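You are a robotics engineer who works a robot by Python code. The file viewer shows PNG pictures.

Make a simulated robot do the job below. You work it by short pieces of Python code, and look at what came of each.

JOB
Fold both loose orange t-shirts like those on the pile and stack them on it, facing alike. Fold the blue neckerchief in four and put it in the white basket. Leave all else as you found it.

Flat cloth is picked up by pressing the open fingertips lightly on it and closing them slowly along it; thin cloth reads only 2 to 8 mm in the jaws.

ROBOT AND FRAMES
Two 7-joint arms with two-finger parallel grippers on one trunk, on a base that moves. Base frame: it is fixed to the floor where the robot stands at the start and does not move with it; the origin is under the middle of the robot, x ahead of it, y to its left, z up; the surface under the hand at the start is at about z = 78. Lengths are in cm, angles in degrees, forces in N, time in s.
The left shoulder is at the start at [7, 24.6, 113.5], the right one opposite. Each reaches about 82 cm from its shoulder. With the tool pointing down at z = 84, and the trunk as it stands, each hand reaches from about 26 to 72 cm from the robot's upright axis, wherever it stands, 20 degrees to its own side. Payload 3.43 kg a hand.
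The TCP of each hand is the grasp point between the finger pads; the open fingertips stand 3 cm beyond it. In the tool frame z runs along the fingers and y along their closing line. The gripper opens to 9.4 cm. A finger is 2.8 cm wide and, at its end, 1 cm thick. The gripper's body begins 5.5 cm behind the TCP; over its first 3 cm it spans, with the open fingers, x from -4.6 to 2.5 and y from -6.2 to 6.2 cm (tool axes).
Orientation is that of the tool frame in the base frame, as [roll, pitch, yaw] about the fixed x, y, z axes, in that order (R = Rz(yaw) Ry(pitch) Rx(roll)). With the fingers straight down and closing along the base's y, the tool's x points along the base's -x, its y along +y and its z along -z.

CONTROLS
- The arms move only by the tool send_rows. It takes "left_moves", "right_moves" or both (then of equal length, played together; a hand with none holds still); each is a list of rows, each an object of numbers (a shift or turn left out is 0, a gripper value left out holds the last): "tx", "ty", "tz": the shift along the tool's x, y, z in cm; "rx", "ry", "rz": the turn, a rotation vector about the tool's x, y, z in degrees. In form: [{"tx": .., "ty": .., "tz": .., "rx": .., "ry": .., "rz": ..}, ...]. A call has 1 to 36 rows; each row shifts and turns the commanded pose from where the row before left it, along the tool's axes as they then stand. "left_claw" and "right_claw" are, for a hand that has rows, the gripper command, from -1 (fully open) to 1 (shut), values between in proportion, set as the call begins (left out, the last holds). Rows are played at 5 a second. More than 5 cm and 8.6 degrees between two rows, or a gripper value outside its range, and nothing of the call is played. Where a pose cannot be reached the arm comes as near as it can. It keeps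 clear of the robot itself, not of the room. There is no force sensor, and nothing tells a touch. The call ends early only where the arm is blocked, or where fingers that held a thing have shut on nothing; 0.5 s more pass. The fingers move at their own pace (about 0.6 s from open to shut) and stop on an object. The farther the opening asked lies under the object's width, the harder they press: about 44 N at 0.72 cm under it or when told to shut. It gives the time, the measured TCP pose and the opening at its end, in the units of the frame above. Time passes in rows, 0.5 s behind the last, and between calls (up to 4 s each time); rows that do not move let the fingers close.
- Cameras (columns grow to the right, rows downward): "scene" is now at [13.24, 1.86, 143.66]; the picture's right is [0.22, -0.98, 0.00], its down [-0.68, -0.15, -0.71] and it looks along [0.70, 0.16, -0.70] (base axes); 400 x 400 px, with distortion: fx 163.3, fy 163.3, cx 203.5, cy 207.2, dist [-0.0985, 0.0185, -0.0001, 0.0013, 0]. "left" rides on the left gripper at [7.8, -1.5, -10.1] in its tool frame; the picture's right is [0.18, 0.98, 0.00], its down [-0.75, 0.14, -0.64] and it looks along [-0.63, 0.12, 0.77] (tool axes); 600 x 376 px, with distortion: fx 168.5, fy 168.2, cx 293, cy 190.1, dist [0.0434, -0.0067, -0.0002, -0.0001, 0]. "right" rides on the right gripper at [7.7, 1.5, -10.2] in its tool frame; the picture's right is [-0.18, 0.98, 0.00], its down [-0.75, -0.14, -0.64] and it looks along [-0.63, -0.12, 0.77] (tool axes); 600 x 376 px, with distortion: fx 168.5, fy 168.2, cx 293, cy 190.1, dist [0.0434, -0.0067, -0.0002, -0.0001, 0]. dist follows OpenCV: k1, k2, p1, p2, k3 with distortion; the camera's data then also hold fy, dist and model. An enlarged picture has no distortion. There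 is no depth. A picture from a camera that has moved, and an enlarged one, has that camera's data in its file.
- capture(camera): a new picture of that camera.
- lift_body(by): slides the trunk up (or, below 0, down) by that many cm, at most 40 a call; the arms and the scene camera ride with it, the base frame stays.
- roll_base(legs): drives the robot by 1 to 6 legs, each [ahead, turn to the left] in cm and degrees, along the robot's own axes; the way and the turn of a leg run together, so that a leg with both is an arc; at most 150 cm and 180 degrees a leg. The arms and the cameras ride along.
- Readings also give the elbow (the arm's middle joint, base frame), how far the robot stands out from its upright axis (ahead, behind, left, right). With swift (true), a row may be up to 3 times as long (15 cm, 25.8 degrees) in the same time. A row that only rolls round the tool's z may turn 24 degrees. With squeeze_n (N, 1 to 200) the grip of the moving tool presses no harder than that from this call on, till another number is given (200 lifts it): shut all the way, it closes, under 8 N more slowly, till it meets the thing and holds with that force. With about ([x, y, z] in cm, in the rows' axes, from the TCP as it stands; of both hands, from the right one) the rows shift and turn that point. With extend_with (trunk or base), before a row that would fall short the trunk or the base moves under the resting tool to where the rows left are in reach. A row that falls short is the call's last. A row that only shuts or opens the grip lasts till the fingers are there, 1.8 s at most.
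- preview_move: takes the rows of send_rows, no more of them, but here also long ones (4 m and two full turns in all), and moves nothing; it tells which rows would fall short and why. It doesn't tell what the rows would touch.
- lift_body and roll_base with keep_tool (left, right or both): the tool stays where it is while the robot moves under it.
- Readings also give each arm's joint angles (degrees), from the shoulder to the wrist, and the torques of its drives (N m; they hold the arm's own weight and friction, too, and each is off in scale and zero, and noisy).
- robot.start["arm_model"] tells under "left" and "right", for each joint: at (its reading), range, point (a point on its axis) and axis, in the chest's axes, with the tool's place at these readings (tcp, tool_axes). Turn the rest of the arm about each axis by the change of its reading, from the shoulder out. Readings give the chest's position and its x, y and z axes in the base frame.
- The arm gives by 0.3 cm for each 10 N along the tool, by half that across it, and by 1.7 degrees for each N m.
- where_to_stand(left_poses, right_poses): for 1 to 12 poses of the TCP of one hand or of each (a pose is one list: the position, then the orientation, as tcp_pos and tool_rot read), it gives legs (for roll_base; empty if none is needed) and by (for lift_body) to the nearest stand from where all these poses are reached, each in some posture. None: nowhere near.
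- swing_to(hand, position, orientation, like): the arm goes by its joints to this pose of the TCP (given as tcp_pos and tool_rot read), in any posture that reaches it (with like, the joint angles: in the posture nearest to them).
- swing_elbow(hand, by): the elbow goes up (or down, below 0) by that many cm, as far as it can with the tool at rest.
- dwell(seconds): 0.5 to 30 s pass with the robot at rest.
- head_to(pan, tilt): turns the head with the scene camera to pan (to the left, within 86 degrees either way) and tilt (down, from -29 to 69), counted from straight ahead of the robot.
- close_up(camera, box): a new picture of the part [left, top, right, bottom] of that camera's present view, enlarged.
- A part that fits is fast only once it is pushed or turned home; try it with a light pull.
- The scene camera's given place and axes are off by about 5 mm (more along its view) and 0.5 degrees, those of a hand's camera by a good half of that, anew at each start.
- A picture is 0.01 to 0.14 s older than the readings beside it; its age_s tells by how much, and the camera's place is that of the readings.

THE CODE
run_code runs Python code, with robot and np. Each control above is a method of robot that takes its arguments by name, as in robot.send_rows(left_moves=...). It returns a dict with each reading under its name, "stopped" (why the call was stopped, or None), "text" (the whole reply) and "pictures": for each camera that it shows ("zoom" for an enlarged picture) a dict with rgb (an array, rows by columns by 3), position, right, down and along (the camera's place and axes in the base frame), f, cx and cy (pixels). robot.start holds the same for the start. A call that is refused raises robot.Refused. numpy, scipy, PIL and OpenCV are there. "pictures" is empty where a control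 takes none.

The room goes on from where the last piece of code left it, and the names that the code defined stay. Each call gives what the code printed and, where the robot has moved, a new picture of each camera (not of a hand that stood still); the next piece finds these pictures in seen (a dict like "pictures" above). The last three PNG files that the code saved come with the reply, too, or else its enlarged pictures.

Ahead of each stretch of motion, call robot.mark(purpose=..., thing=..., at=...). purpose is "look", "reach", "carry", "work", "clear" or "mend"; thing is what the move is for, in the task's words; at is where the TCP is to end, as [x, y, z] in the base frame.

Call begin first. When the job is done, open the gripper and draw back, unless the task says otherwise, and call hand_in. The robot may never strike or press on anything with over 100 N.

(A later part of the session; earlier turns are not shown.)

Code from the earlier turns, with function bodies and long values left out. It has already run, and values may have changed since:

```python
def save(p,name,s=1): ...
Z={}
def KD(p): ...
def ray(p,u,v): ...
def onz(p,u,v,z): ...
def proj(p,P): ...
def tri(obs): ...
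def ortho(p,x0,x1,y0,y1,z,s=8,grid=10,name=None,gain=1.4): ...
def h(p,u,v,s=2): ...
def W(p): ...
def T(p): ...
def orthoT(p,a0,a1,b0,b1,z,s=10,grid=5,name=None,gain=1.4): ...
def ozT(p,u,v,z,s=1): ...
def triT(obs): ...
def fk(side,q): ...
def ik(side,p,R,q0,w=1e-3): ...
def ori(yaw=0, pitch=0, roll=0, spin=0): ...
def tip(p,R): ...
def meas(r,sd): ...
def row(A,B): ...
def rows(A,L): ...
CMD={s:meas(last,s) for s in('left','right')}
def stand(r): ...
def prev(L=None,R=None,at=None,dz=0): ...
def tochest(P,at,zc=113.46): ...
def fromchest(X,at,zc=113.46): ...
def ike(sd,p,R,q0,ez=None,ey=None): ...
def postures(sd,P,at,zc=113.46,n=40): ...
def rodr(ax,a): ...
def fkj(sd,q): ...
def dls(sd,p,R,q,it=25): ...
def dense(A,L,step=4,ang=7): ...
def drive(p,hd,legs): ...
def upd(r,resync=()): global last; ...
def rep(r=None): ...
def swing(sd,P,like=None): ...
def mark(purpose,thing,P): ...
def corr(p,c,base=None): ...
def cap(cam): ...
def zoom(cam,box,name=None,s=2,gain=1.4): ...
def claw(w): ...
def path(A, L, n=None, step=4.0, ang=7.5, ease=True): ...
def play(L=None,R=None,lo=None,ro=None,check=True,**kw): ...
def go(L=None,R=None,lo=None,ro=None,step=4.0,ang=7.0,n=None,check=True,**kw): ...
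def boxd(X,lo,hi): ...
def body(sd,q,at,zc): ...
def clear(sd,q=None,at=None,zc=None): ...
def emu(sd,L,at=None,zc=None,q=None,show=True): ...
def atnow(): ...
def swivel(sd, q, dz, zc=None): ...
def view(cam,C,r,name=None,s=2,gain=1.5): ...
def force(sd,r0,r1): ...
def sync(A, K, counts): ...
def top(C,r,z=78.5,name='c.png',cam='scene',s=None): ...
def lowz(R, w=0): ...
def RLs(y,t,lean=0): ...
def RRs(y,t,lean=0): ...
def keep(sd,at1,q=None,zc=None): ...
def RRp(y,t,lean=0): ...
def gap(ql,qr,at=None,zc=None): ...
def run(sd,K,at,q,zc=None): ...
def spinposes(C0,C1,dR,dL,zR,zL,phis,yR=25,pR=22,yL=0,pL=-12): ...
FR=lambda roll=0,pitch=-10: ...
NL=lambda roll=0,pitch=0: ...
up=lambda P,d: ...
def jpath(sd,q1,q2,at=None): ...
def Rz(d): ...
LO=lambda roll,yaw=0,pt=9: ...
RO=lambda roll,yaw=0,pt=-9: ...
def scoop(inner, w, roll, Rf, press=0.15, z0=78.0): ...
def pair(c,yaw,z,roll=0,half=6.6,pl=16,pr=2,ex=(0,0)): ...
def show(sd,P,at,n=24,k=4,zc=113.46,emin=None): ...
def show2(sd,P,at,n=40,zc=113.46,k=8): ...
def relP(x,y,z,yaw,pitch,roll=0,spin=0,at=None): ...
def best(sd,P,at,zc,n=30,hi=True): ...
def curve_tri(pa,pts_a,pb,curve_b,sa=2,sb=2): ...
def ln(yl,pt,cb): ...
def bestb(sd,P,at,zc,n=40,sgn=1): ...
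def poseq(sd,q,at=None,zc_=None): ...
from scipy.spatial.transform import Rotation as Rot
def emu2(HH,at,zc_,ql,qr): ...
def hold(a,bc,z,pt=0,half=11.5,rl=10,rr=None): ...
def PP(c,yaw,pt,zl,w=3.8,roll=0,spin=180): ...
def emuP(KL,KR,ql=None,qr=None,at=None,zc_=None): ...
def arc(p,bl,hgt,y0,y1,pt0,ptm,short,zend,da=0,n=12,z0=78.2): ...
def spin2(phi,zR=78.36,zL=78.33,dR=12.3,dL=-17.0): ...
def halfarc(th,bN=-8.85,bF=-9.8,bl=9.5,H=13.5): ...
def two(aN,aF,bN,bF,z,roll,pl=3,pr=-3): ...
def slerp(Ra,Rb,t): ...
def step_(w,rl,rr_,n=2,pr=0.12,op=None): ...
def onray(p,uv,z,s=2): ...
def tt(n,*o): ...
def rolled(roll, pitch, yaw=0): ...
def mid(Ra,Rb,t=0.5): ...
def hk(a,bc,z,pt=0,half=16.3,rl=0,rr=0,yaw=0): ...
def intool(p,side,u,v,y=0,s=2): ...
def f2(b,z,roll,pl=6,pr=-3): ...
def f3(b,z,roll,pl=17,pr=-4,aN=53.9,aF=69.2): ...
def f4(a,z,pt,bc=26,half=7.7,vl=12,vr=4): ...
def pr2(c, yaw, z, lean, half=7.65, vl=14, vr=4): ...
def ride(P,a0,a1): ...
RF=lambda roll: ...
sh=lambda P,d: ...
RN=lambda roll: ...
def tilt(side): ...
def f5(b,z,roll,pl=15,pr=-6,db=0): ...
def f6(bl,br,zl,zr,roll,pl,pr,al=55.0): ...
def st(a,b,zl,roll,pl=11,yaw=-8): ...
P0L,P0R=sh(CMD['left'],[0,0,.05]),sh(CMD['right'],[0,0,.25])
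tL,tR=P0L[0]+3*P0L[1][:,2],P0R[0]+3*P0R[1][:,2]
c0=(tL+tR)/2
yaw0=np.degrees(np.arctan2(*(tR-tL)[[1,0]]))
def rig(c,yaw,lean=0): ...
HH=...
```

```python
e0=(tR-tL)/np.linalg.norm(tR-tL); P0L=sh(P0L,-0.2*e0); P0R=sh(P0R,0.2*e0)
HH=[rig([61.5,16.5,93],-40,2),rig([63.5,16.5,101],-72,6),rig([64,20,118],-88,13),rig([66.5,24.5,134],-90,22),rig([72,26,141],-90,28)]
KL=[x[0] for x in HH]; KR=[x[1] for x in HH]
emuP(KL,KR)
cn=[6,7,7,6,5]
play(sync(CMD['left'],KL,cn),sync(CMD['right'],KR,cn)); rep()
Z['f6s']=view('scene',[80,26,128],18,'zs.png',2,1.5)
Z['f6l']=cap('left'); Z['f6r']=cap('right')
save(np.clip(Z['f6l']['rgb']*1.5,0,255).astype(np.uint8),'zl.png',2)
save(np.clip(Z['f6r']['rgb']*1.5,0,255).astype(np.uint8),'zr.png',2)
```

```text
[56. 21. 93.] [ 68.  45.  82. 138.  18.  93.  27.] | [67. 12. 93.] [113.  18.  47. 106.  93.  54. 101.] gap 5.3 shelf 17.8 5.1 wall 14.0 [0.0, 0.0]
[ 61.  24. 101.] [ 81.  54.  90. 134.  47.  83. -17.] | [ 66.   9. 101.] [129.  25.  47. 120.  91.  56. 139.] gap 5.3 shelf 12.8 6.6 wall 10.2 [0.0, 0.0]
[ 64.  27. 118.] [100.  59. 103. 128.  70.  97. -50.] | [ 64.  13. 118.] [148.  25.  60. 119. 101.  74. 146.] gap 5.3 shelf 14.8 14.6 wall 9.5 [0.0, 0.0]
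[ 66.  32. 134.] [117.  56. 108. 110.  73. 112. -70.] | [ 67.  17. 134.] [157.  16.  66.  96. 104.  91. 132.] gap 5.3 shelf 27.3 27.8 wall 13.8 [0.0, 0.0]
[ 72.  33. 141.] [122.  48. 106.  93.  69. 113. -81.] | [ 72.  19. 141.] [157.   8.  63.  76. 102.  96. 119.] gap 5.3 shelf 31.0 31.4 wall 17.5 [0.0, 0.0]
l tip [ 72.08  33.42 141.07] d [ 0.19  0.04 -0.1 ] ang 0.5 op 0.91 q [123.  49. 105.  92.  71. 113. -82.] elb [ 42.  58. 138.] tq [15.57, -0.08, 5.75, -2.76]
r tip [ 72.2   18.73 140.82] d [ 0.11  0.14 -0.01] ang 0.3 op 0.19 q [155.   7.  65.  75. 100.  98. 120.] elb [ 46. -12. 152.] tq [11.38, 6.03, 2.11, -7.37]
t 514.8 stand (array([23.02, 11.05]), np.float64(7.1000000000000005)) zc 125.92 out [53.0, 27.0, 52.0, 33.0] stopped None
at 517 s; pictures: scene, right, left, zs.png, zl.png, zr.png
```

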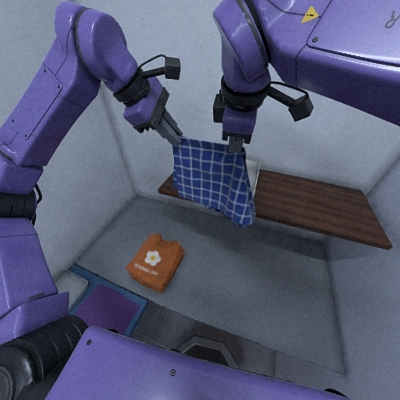

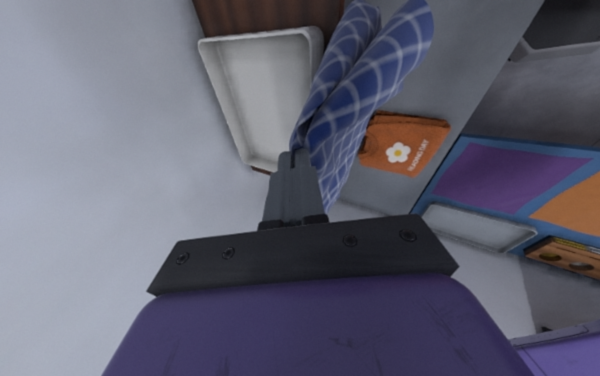

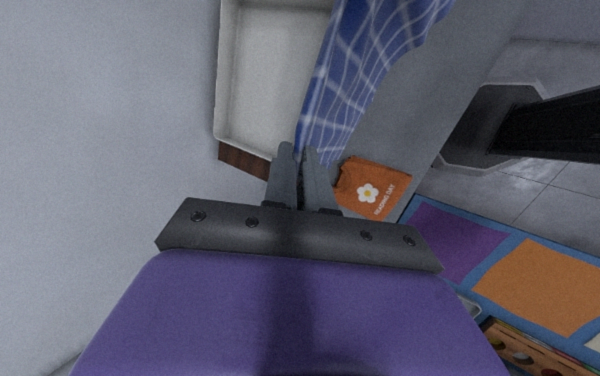

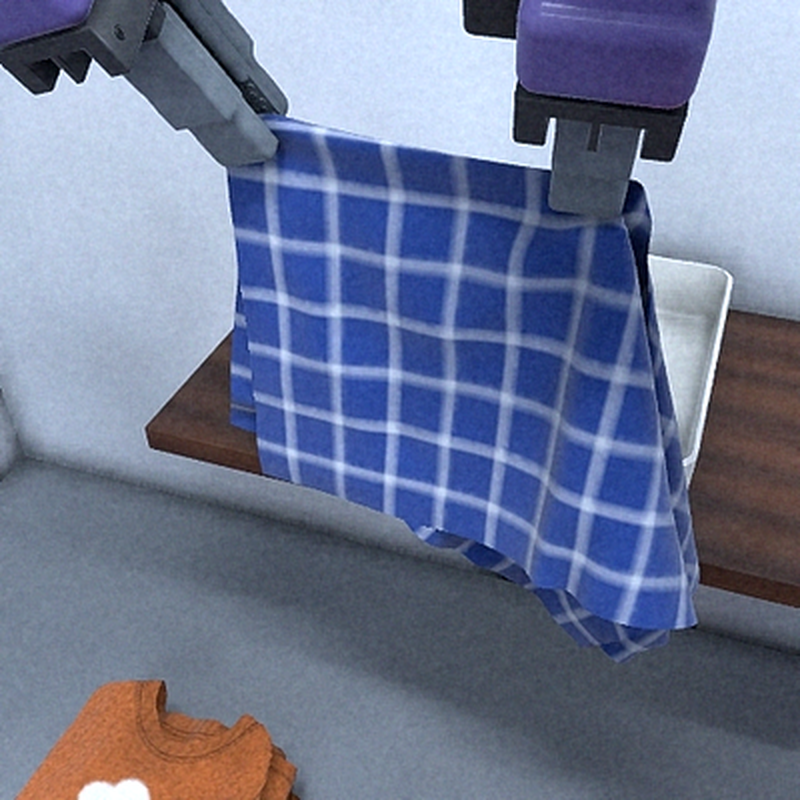

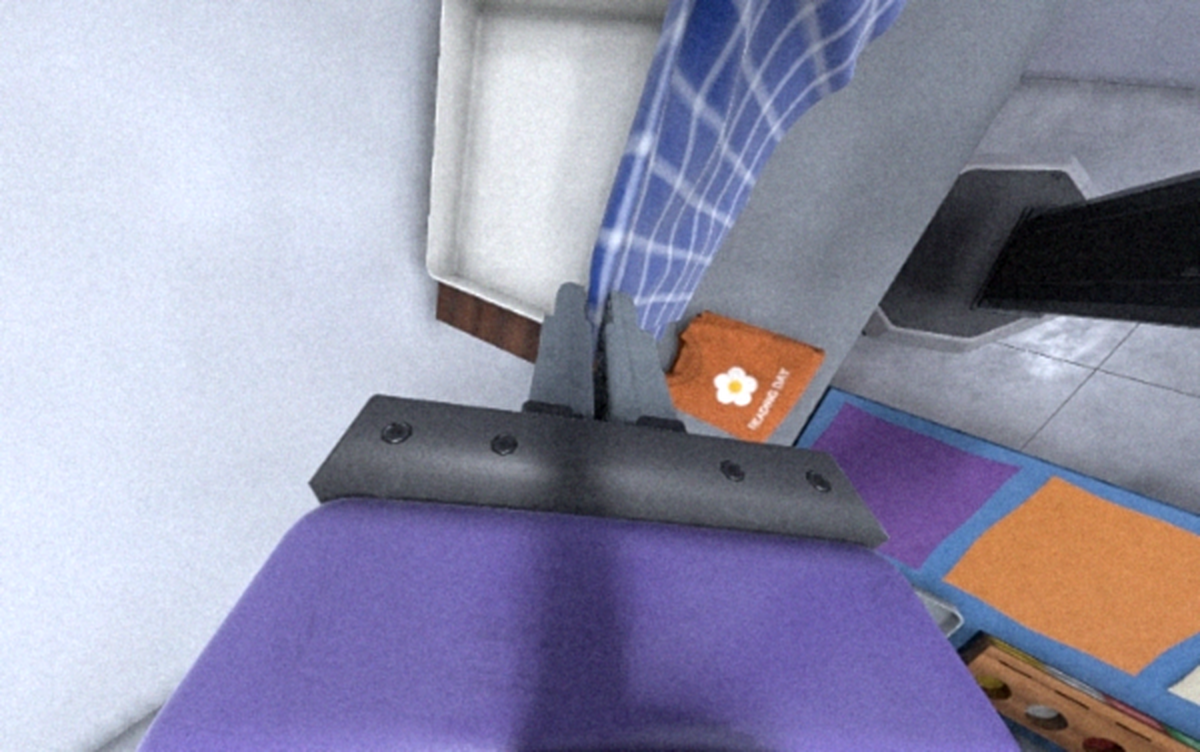

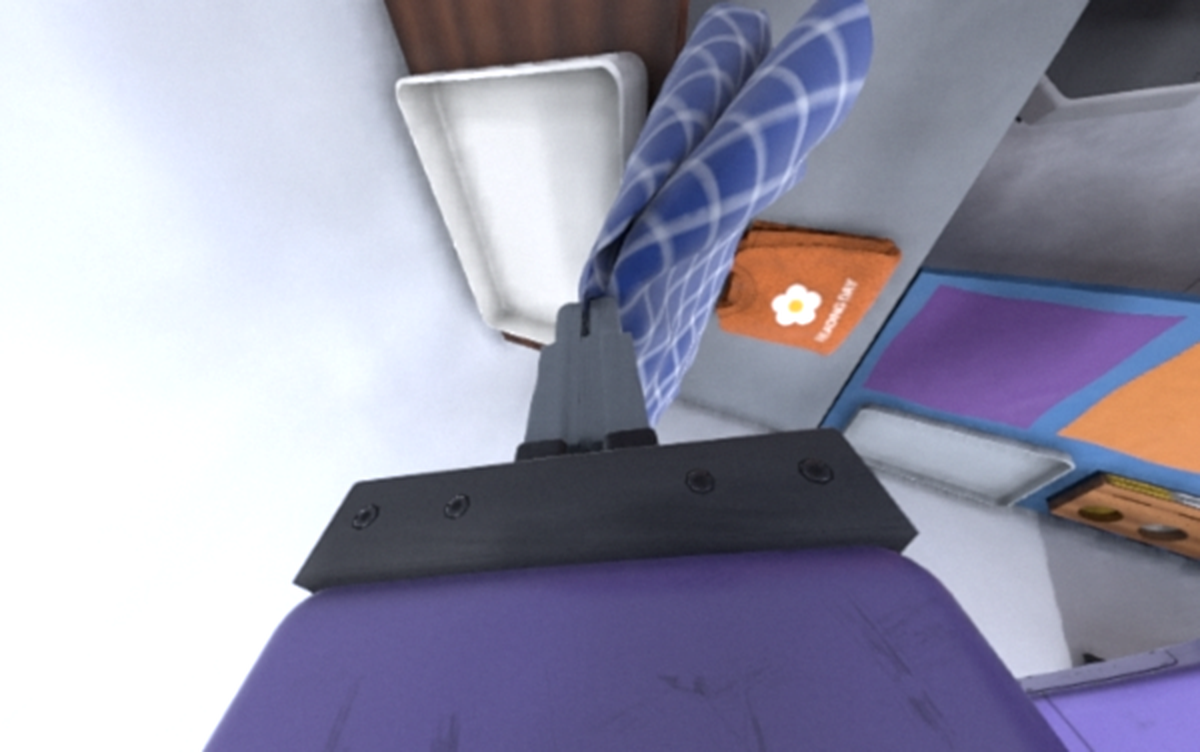

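```python
def ata(p,u,v,a,s=2):
    o=T(p['position']); d=ozT(p,u,v,50,s)-o; return np.round(o+d*(a-o[0])/d[0],1)
s_,l_,r_=Z['f6s'],Z['f6l'],Z['f6r']
for n,(u,v),a in (('LB near',(262,470),71),('LB far',(231,428),73),('RB near',(697,627),70),('low far',(620,660),72),('mid',(440,530),70.5),('TL',(229,170),72),('TR',(645,185),72)): print(n,ata(s_,u,v,a))
print('basket R',[np.round(ozT(r_,u,v,121.6,2)[:2],1).tolist() for u,v in ((398,82),(500,67),(620,58),(440,210),(487,322))])
print('basket L',[np.round(ozT(l_,u,v,121.6,2)[:2],1).tolist() for u,v in ((441,20),(434,150),(428,265),(500,300))])
print('basket S',[np.round(ozT(s_,u,v,121.6,2)[:2],1).tolist() for u,v in ((680,258),(733,280),(715,375))])
```

```text
LB near [ 71.  35. 122.]
LB far [ 73.   37.9 122.9]
RB near [ 70.    9.5 119.2]
low far [ 72.   12.9 112.5]
mid [ 70.5  24.  121.2]
TL [ 72.   35.1 139.3]
TR [ 72.   16.6 141.3]
basket R [[103.6, 11.1], [90.5, 10.8], [79.8, 11.1], [105.1, 22.7], [104.5, 39.3]]
basket L [[104.7, 14.8], [104.6, 26.1], [104.4, 38.9], [92.2, 39.7]]
basket S [[105.2, 15.5], [103.1, 11.2], [90.1, 11.2]]
at 517 s; pictures: none, as the robot has not moved
```

```python
zs=zoom('scene',[205,185,270,240],'zs.png',2,1.7); zr=zoom('right',[325,0,455,110],'zr.png',2,1.7); zl=zoom('left',[330,0,480,110],'zl.png',2,1.9)
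```

```text
at 517 s; pictures: zs.png, zr.png, zl.png
```

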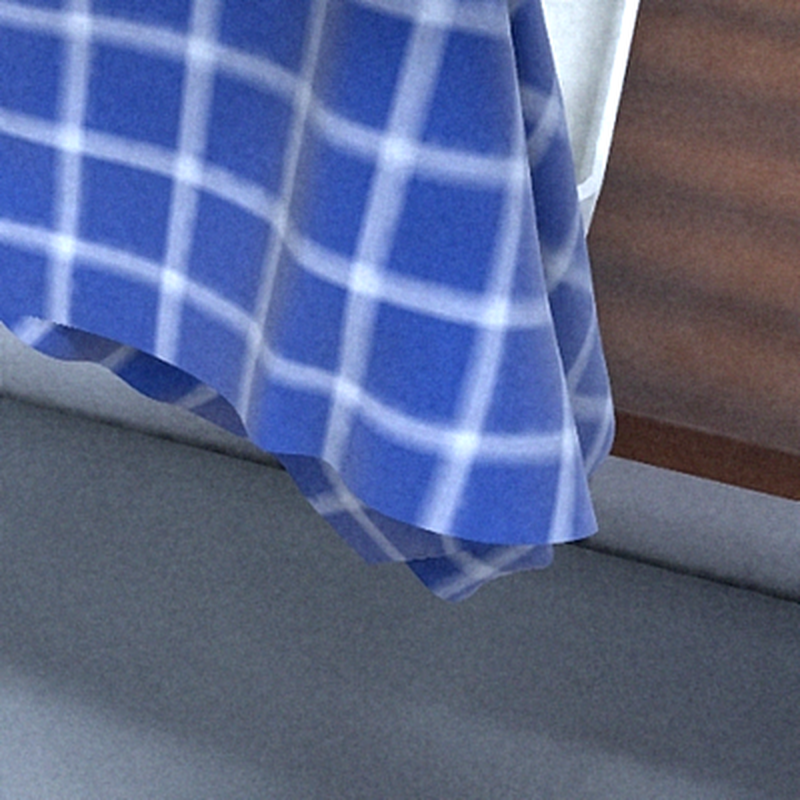

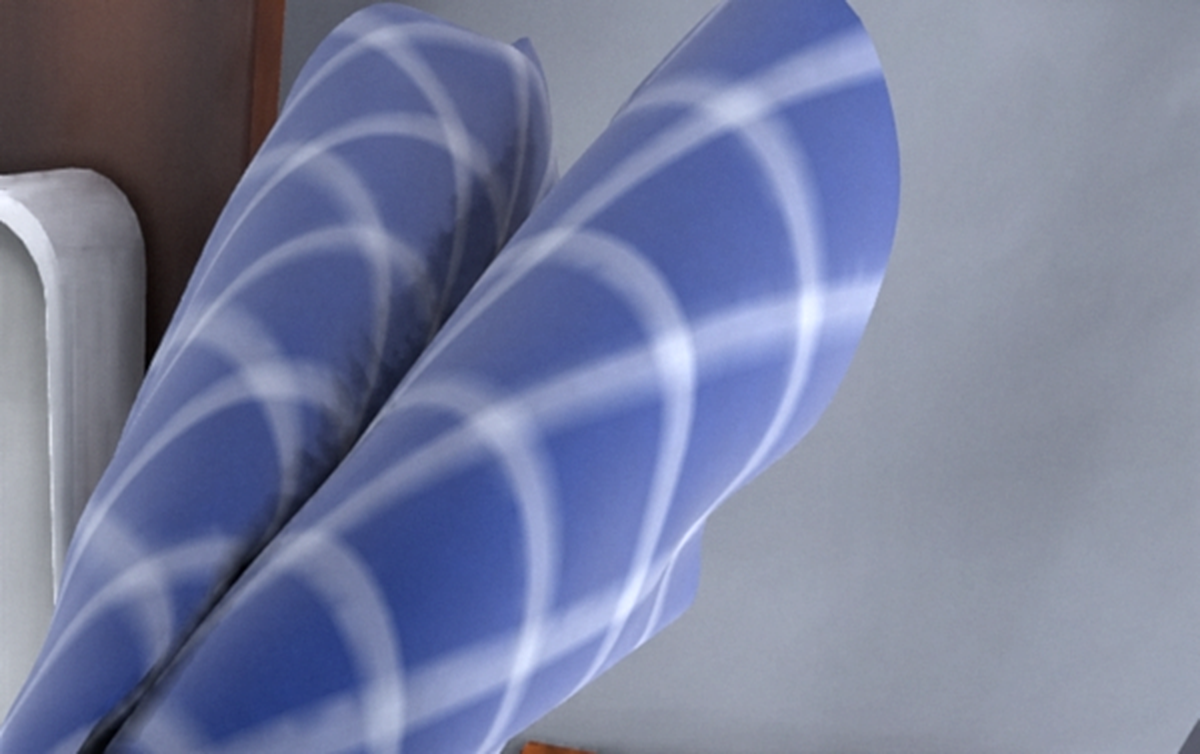

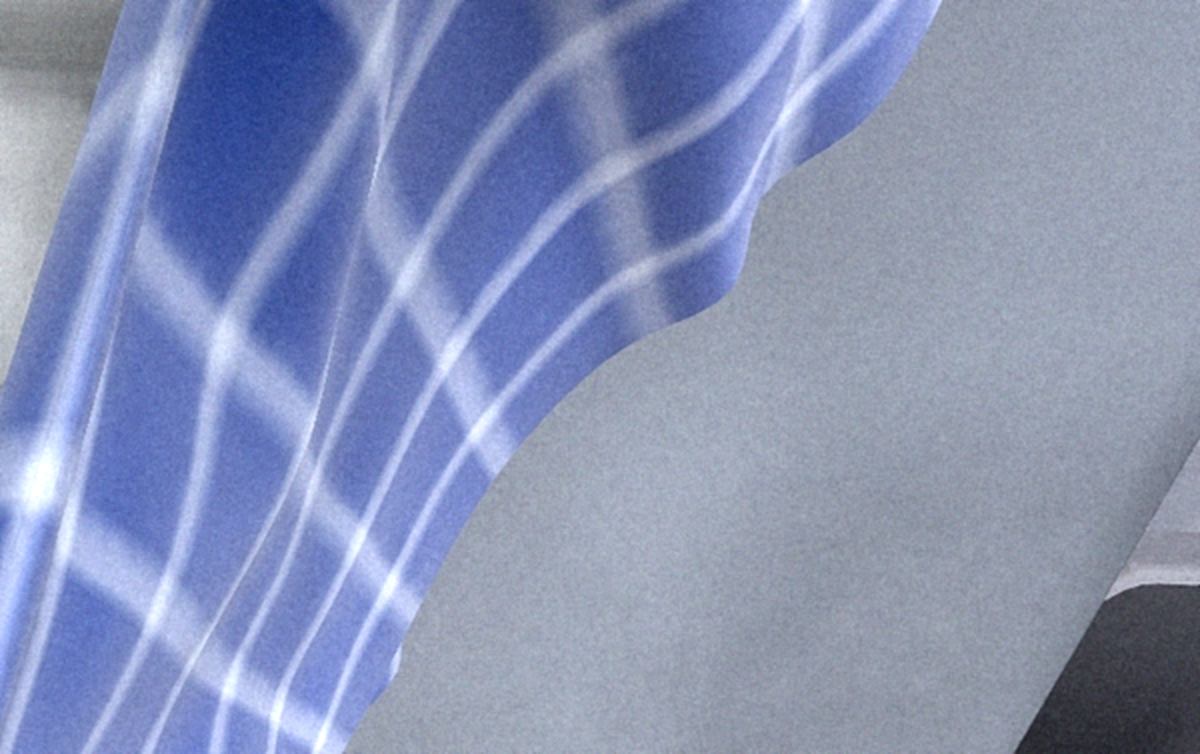

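```python
zs=view('scene',[72,34,139.5],4,'zs.png',2,1.8); zl=zoom('left',[270,100,350,200],'zl.png',2,2.0)
zs2=zoom('scene',[165,125,265,235],'zs2.png',3,1.7)
tt('x1',(Z['f6s'],642,583),(Z['f6r'],822,55))
```

```text
x1 [ 67.4  12.4 124. ] [0.5 0.5]
at 517 s; pictures: zs.png, zl.png, zs2.png
```

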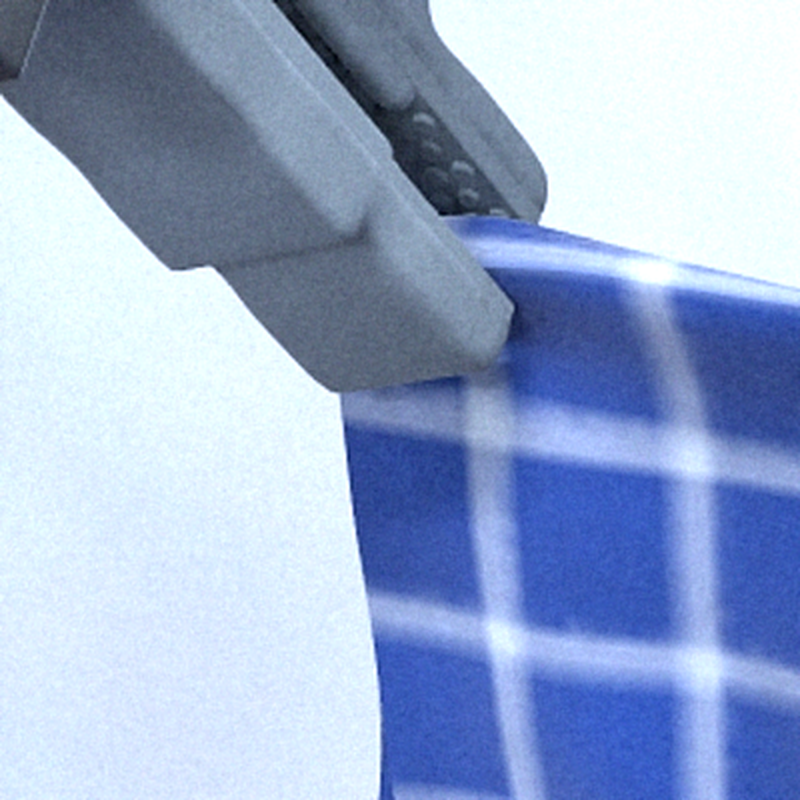

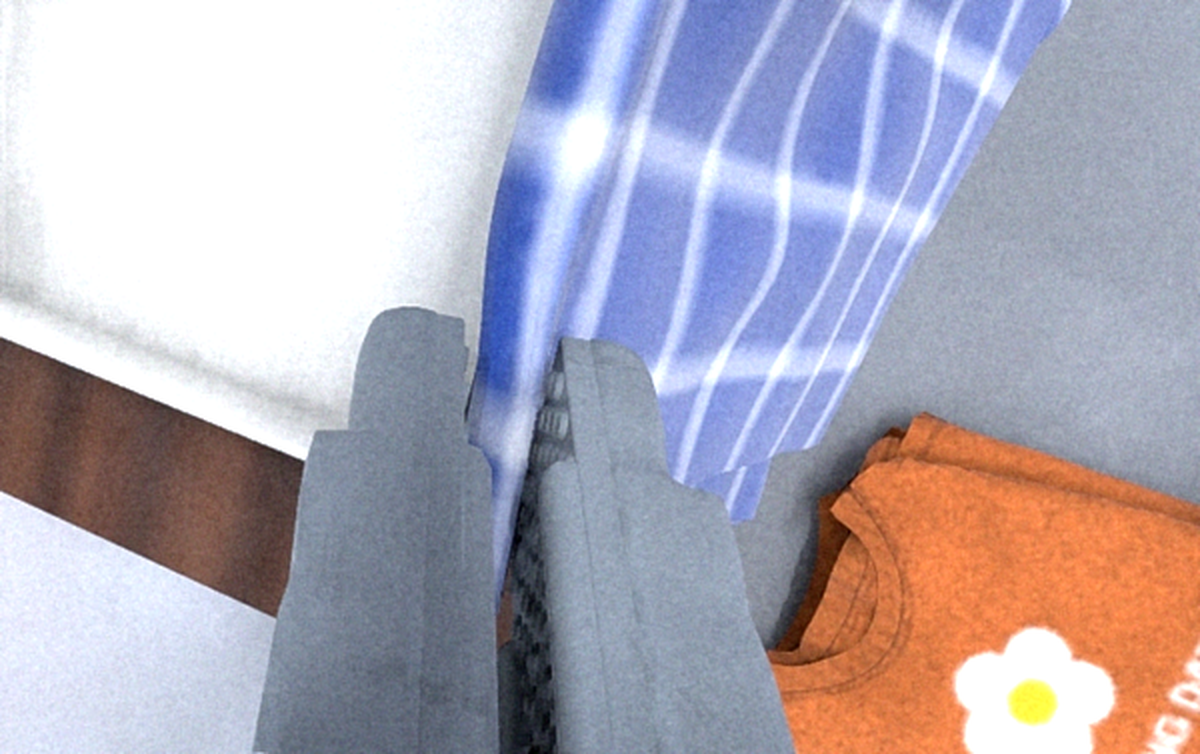

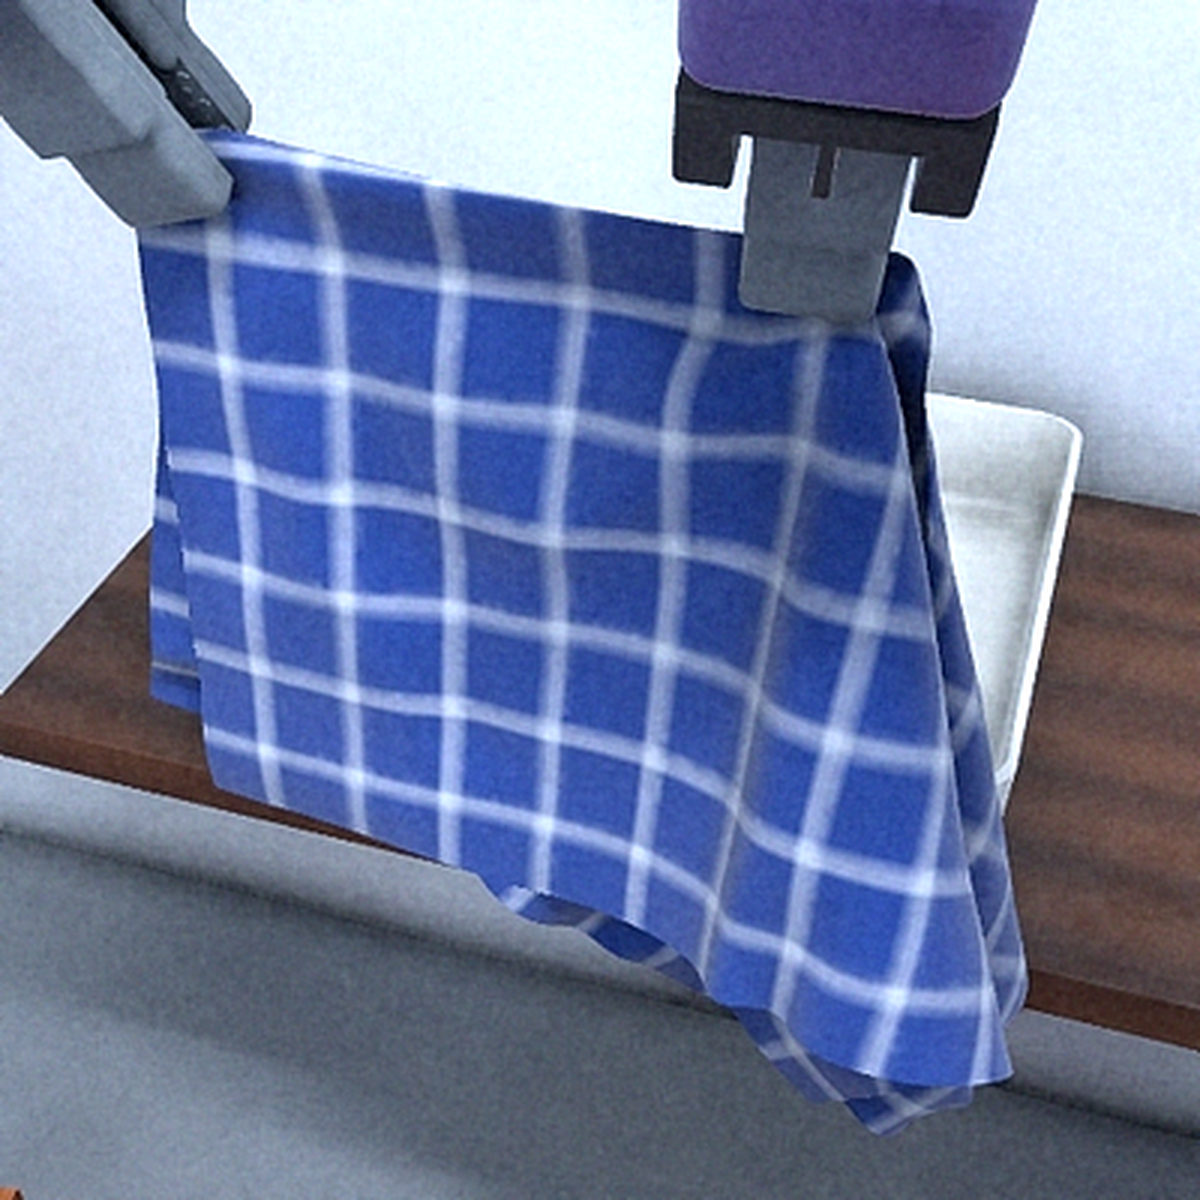

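```python
cR=CMD['right'][0]+3*CMD['right'][1][:,2]; RL0=CMD['left'][1]; RL1=ori(-82,86,0,180)
def lp(th,rad=14.4): 
    t=np.radians(th); return tip(cR+[0,rad*np.cos(t),-rad*np.sin(t)],mid(RL0,RL1,th/76))
KL=[lp(t) for t in (19,38,57,76)]
emuP(KL,[CMD['right']]*4)
mark('mend','blue neckerchief',KL[-1])
play(sync(CMD['left'],KL,[4,3,3,5]),None); rep()
Z['g1s']=view('scene',[72,19,127],17,'zs.png',3,1.7)
Z['g1l']=view('left',[72,20,127],9,'zl.png',2,1.9)
Z['g1r']=view('right',[72,18,125],12,'zr.png',2,1.7)
```

```text
[ 72.  32. 136.] [107.  56. 113.  99.  84.  98. -73.] | [ 72.  19. 141.] [156.   8.  65.  76.  99.  98. 120.] gap 8.2 shelf 25.2 31.4 wall 17.5 [0.0, 0.0]
[ 72.  30. 132.] [ 91.  60. 120. 103. 100.  82. -70.] | [ 72.  19. 141.] [156.   8.  65.  76.  99.  98. 120.] gap 11.1 shelf 18.7 31.4 wall 17.5 [0.0, 0.0]
[ 72.  26. 129.] [ 76.  60. 124. 105. 116.  68. -72.] | [ 72.  19. 141.] [156.   8.  65.  76.  99.  98. 120.] gap 13.6 shelf 12.2 31.4 wall 17.5 [0.0, 0.0]
[ 72.  22. 127.] [ 62.  54. 128. 105. 131.  58. -78.] | [ 72.  19. 141.] [156.   8.  65.  76.  99.  98. 120.] gap 15.7 shelf 6.7 31.4 wall 17.5 [0.0, 0.0]
l tip [ 72.24  22.31 127.24] d [0.13 0.22 0.35] ang 0.8 op 0.91 q [ 62.  55. 128. 105. 132.  58. -80.] elb [ 41.  60. 119.] tq [11.24, 4.12, 3.74, 2.1]
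r tip [ 72.26  18.72 140.51] d [ 0.19  0.13 -0.32] ang 0.5 op 0.19 q [155.   7.  65.  75. 100.  98. 119.] elb [ 46. -12. 152.] tq [16.22, 8.46, 4.03, -11.51]
t 520.8 stand (array([23.02, 11.05]), np.float64(7.1000000000000005)) zc 125.93 out [55.0, 27.0, 55.0, 33.0] stopped None
at 521 s; pictures: scene, right, left, zs.png, zl.png, zr.png
```

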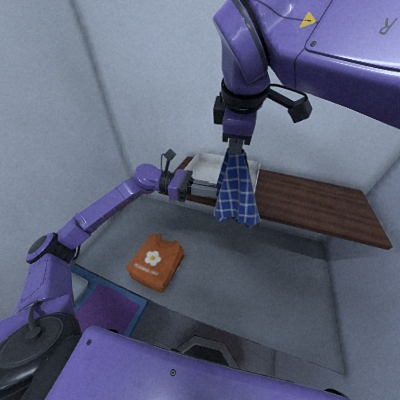

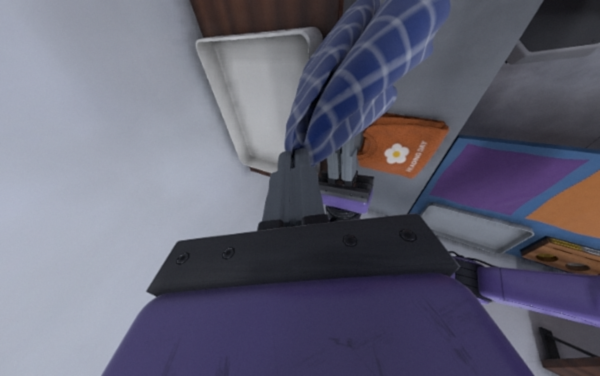

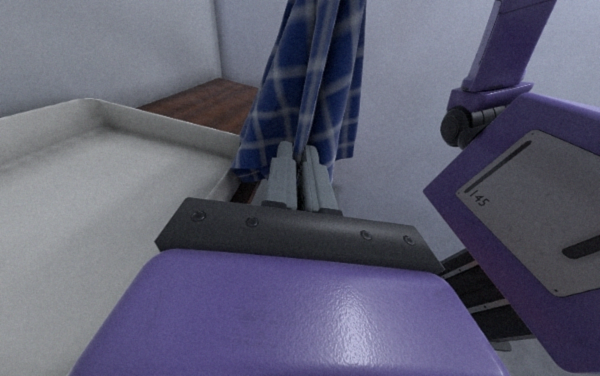

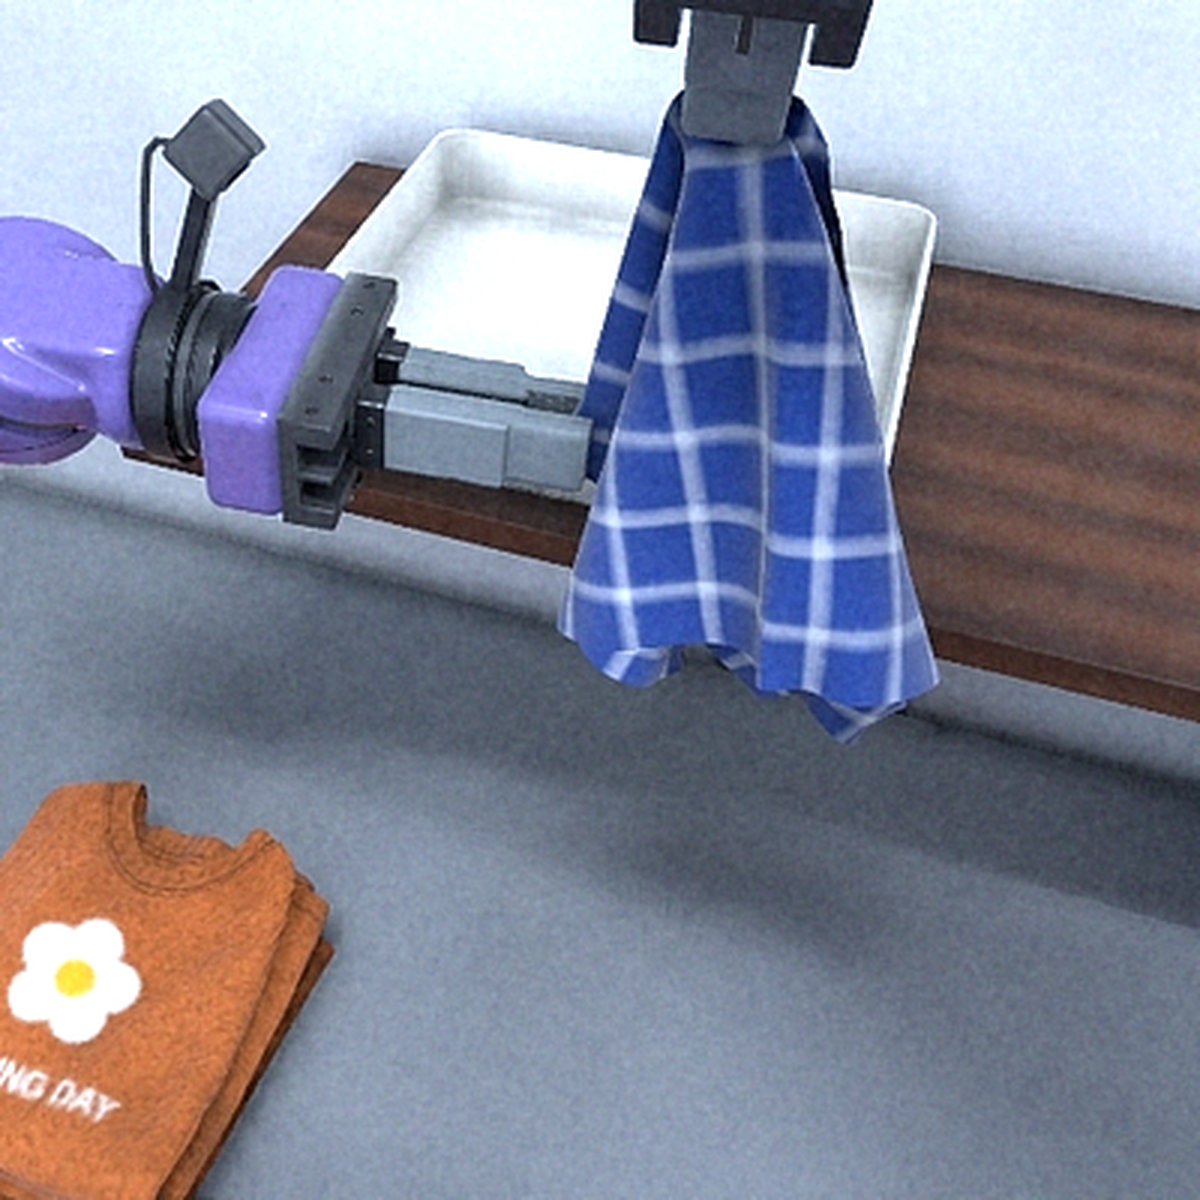

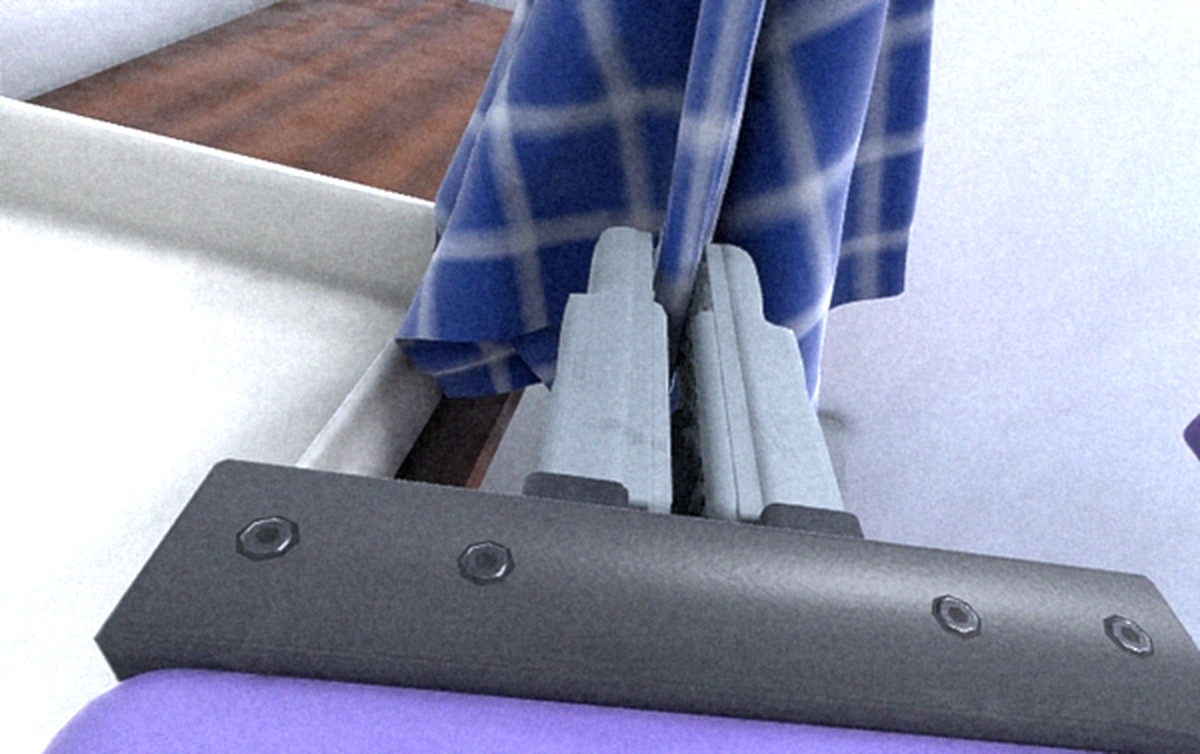

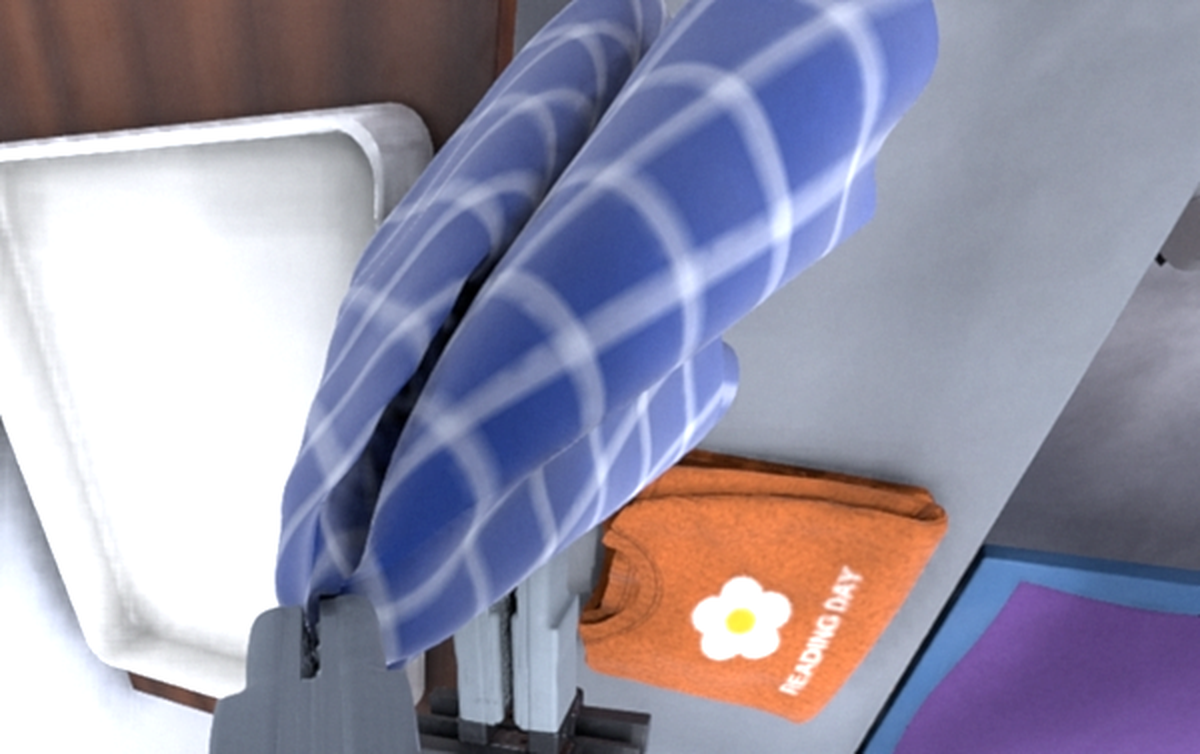

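```python
zs=view('scene',[71,20,123],6,'zs.png',2,1.9); zl=zoom('left',[225,120,345,215],'zl.png',2,2.6); zl2=zoom('left',[240,0,390,130],'zl2.png',2,2.2)
```

```text
at 521 s; pictures: zs.png, zl.png, zl2.png
```

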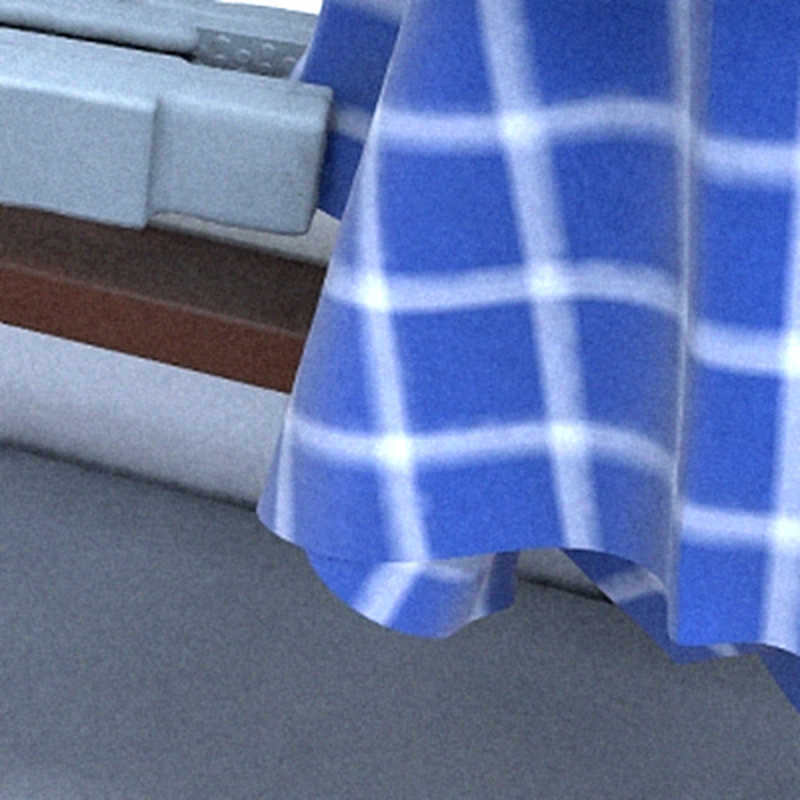

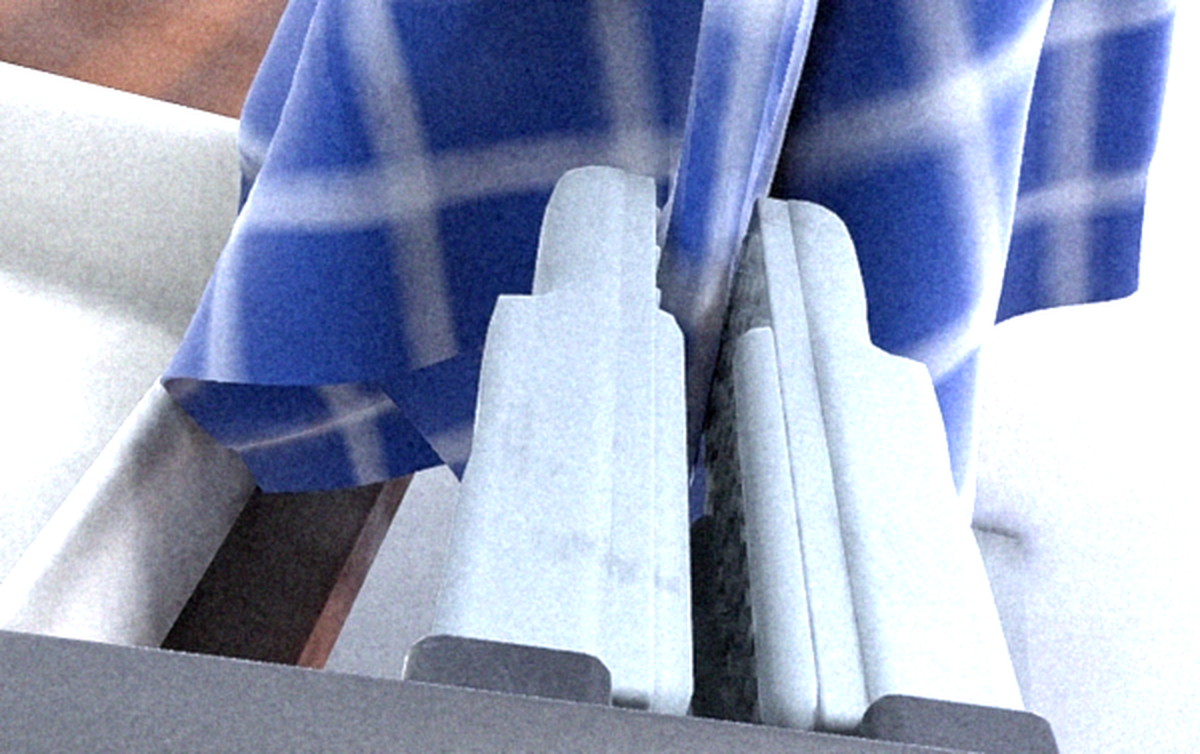

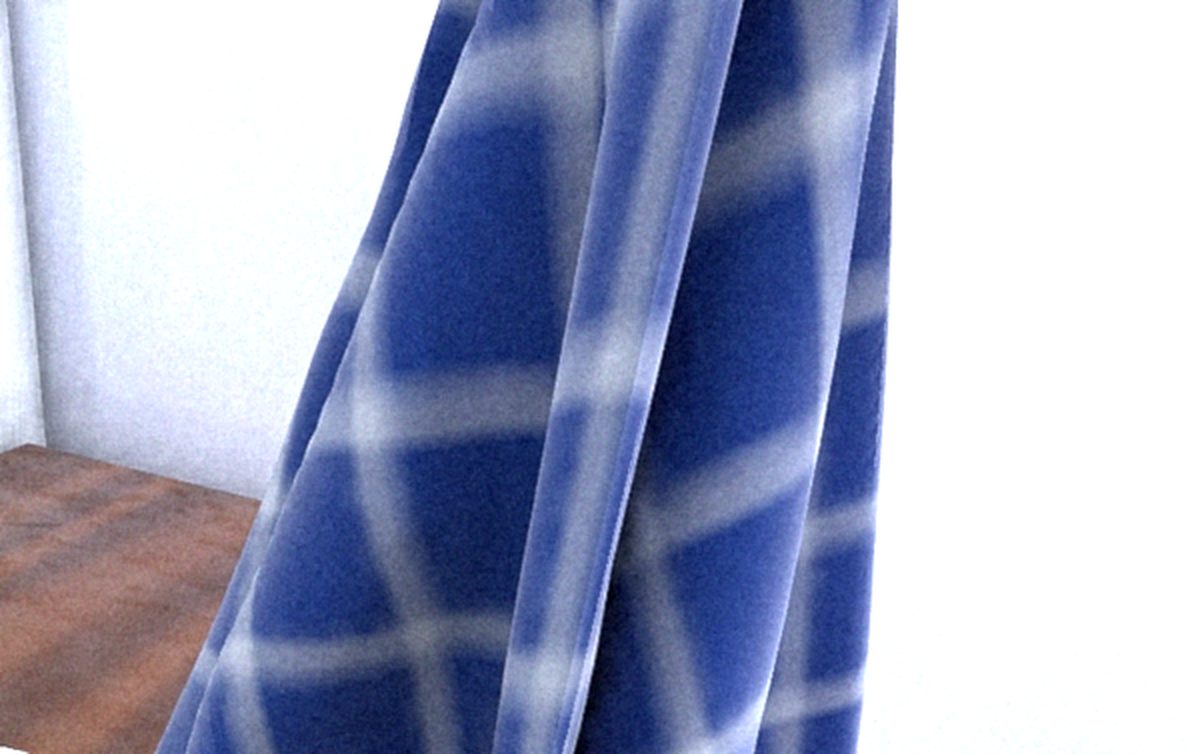

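```python
go([tip([72,25.0,127.6],RL1)],None,lo=5.5,n=4); rep()
upd(robot.dwell(seconds=1.0))
Z['g1s']=view('scene',[72,20,126],14,'zs.png',3,1.7)
Z['g1l']=view('left',[72,22,125],8,'zl.png',2,2.2)
Z['g1r']=view('right',[72,20,125],11,'zr.png',2,1.7)
```

```text
l tip [ 72.08  25.1  127.42] d [ 0.09  0.1  -0.19] ang 0.2 op 5.49 q [ 64.  58. 127. 103. 135.  63. -83.] elb [ 40.  61. 120.] tq [16.51, 3.01, 6.98, 2.51]
r tip [ 72.16  18.72 140.8 ] d [ 0.07  0.12 -0.03] ang 0.1 op 0.19 q [155.   7.  65.  75. 100.  98. 120.] elb [ 46. -12. 152.] tq [10.97, 5.46, 2.85, -7.55]
t 522.6 stand (array([23.02, 11.05]), np.float64(7.1000000000000005)) zc 125.99 out [55.0, 27.0, 56.0, 33.0] stopped None
at 524 s; pictures: scene, left, zs.png, zl.png, zr.png
```

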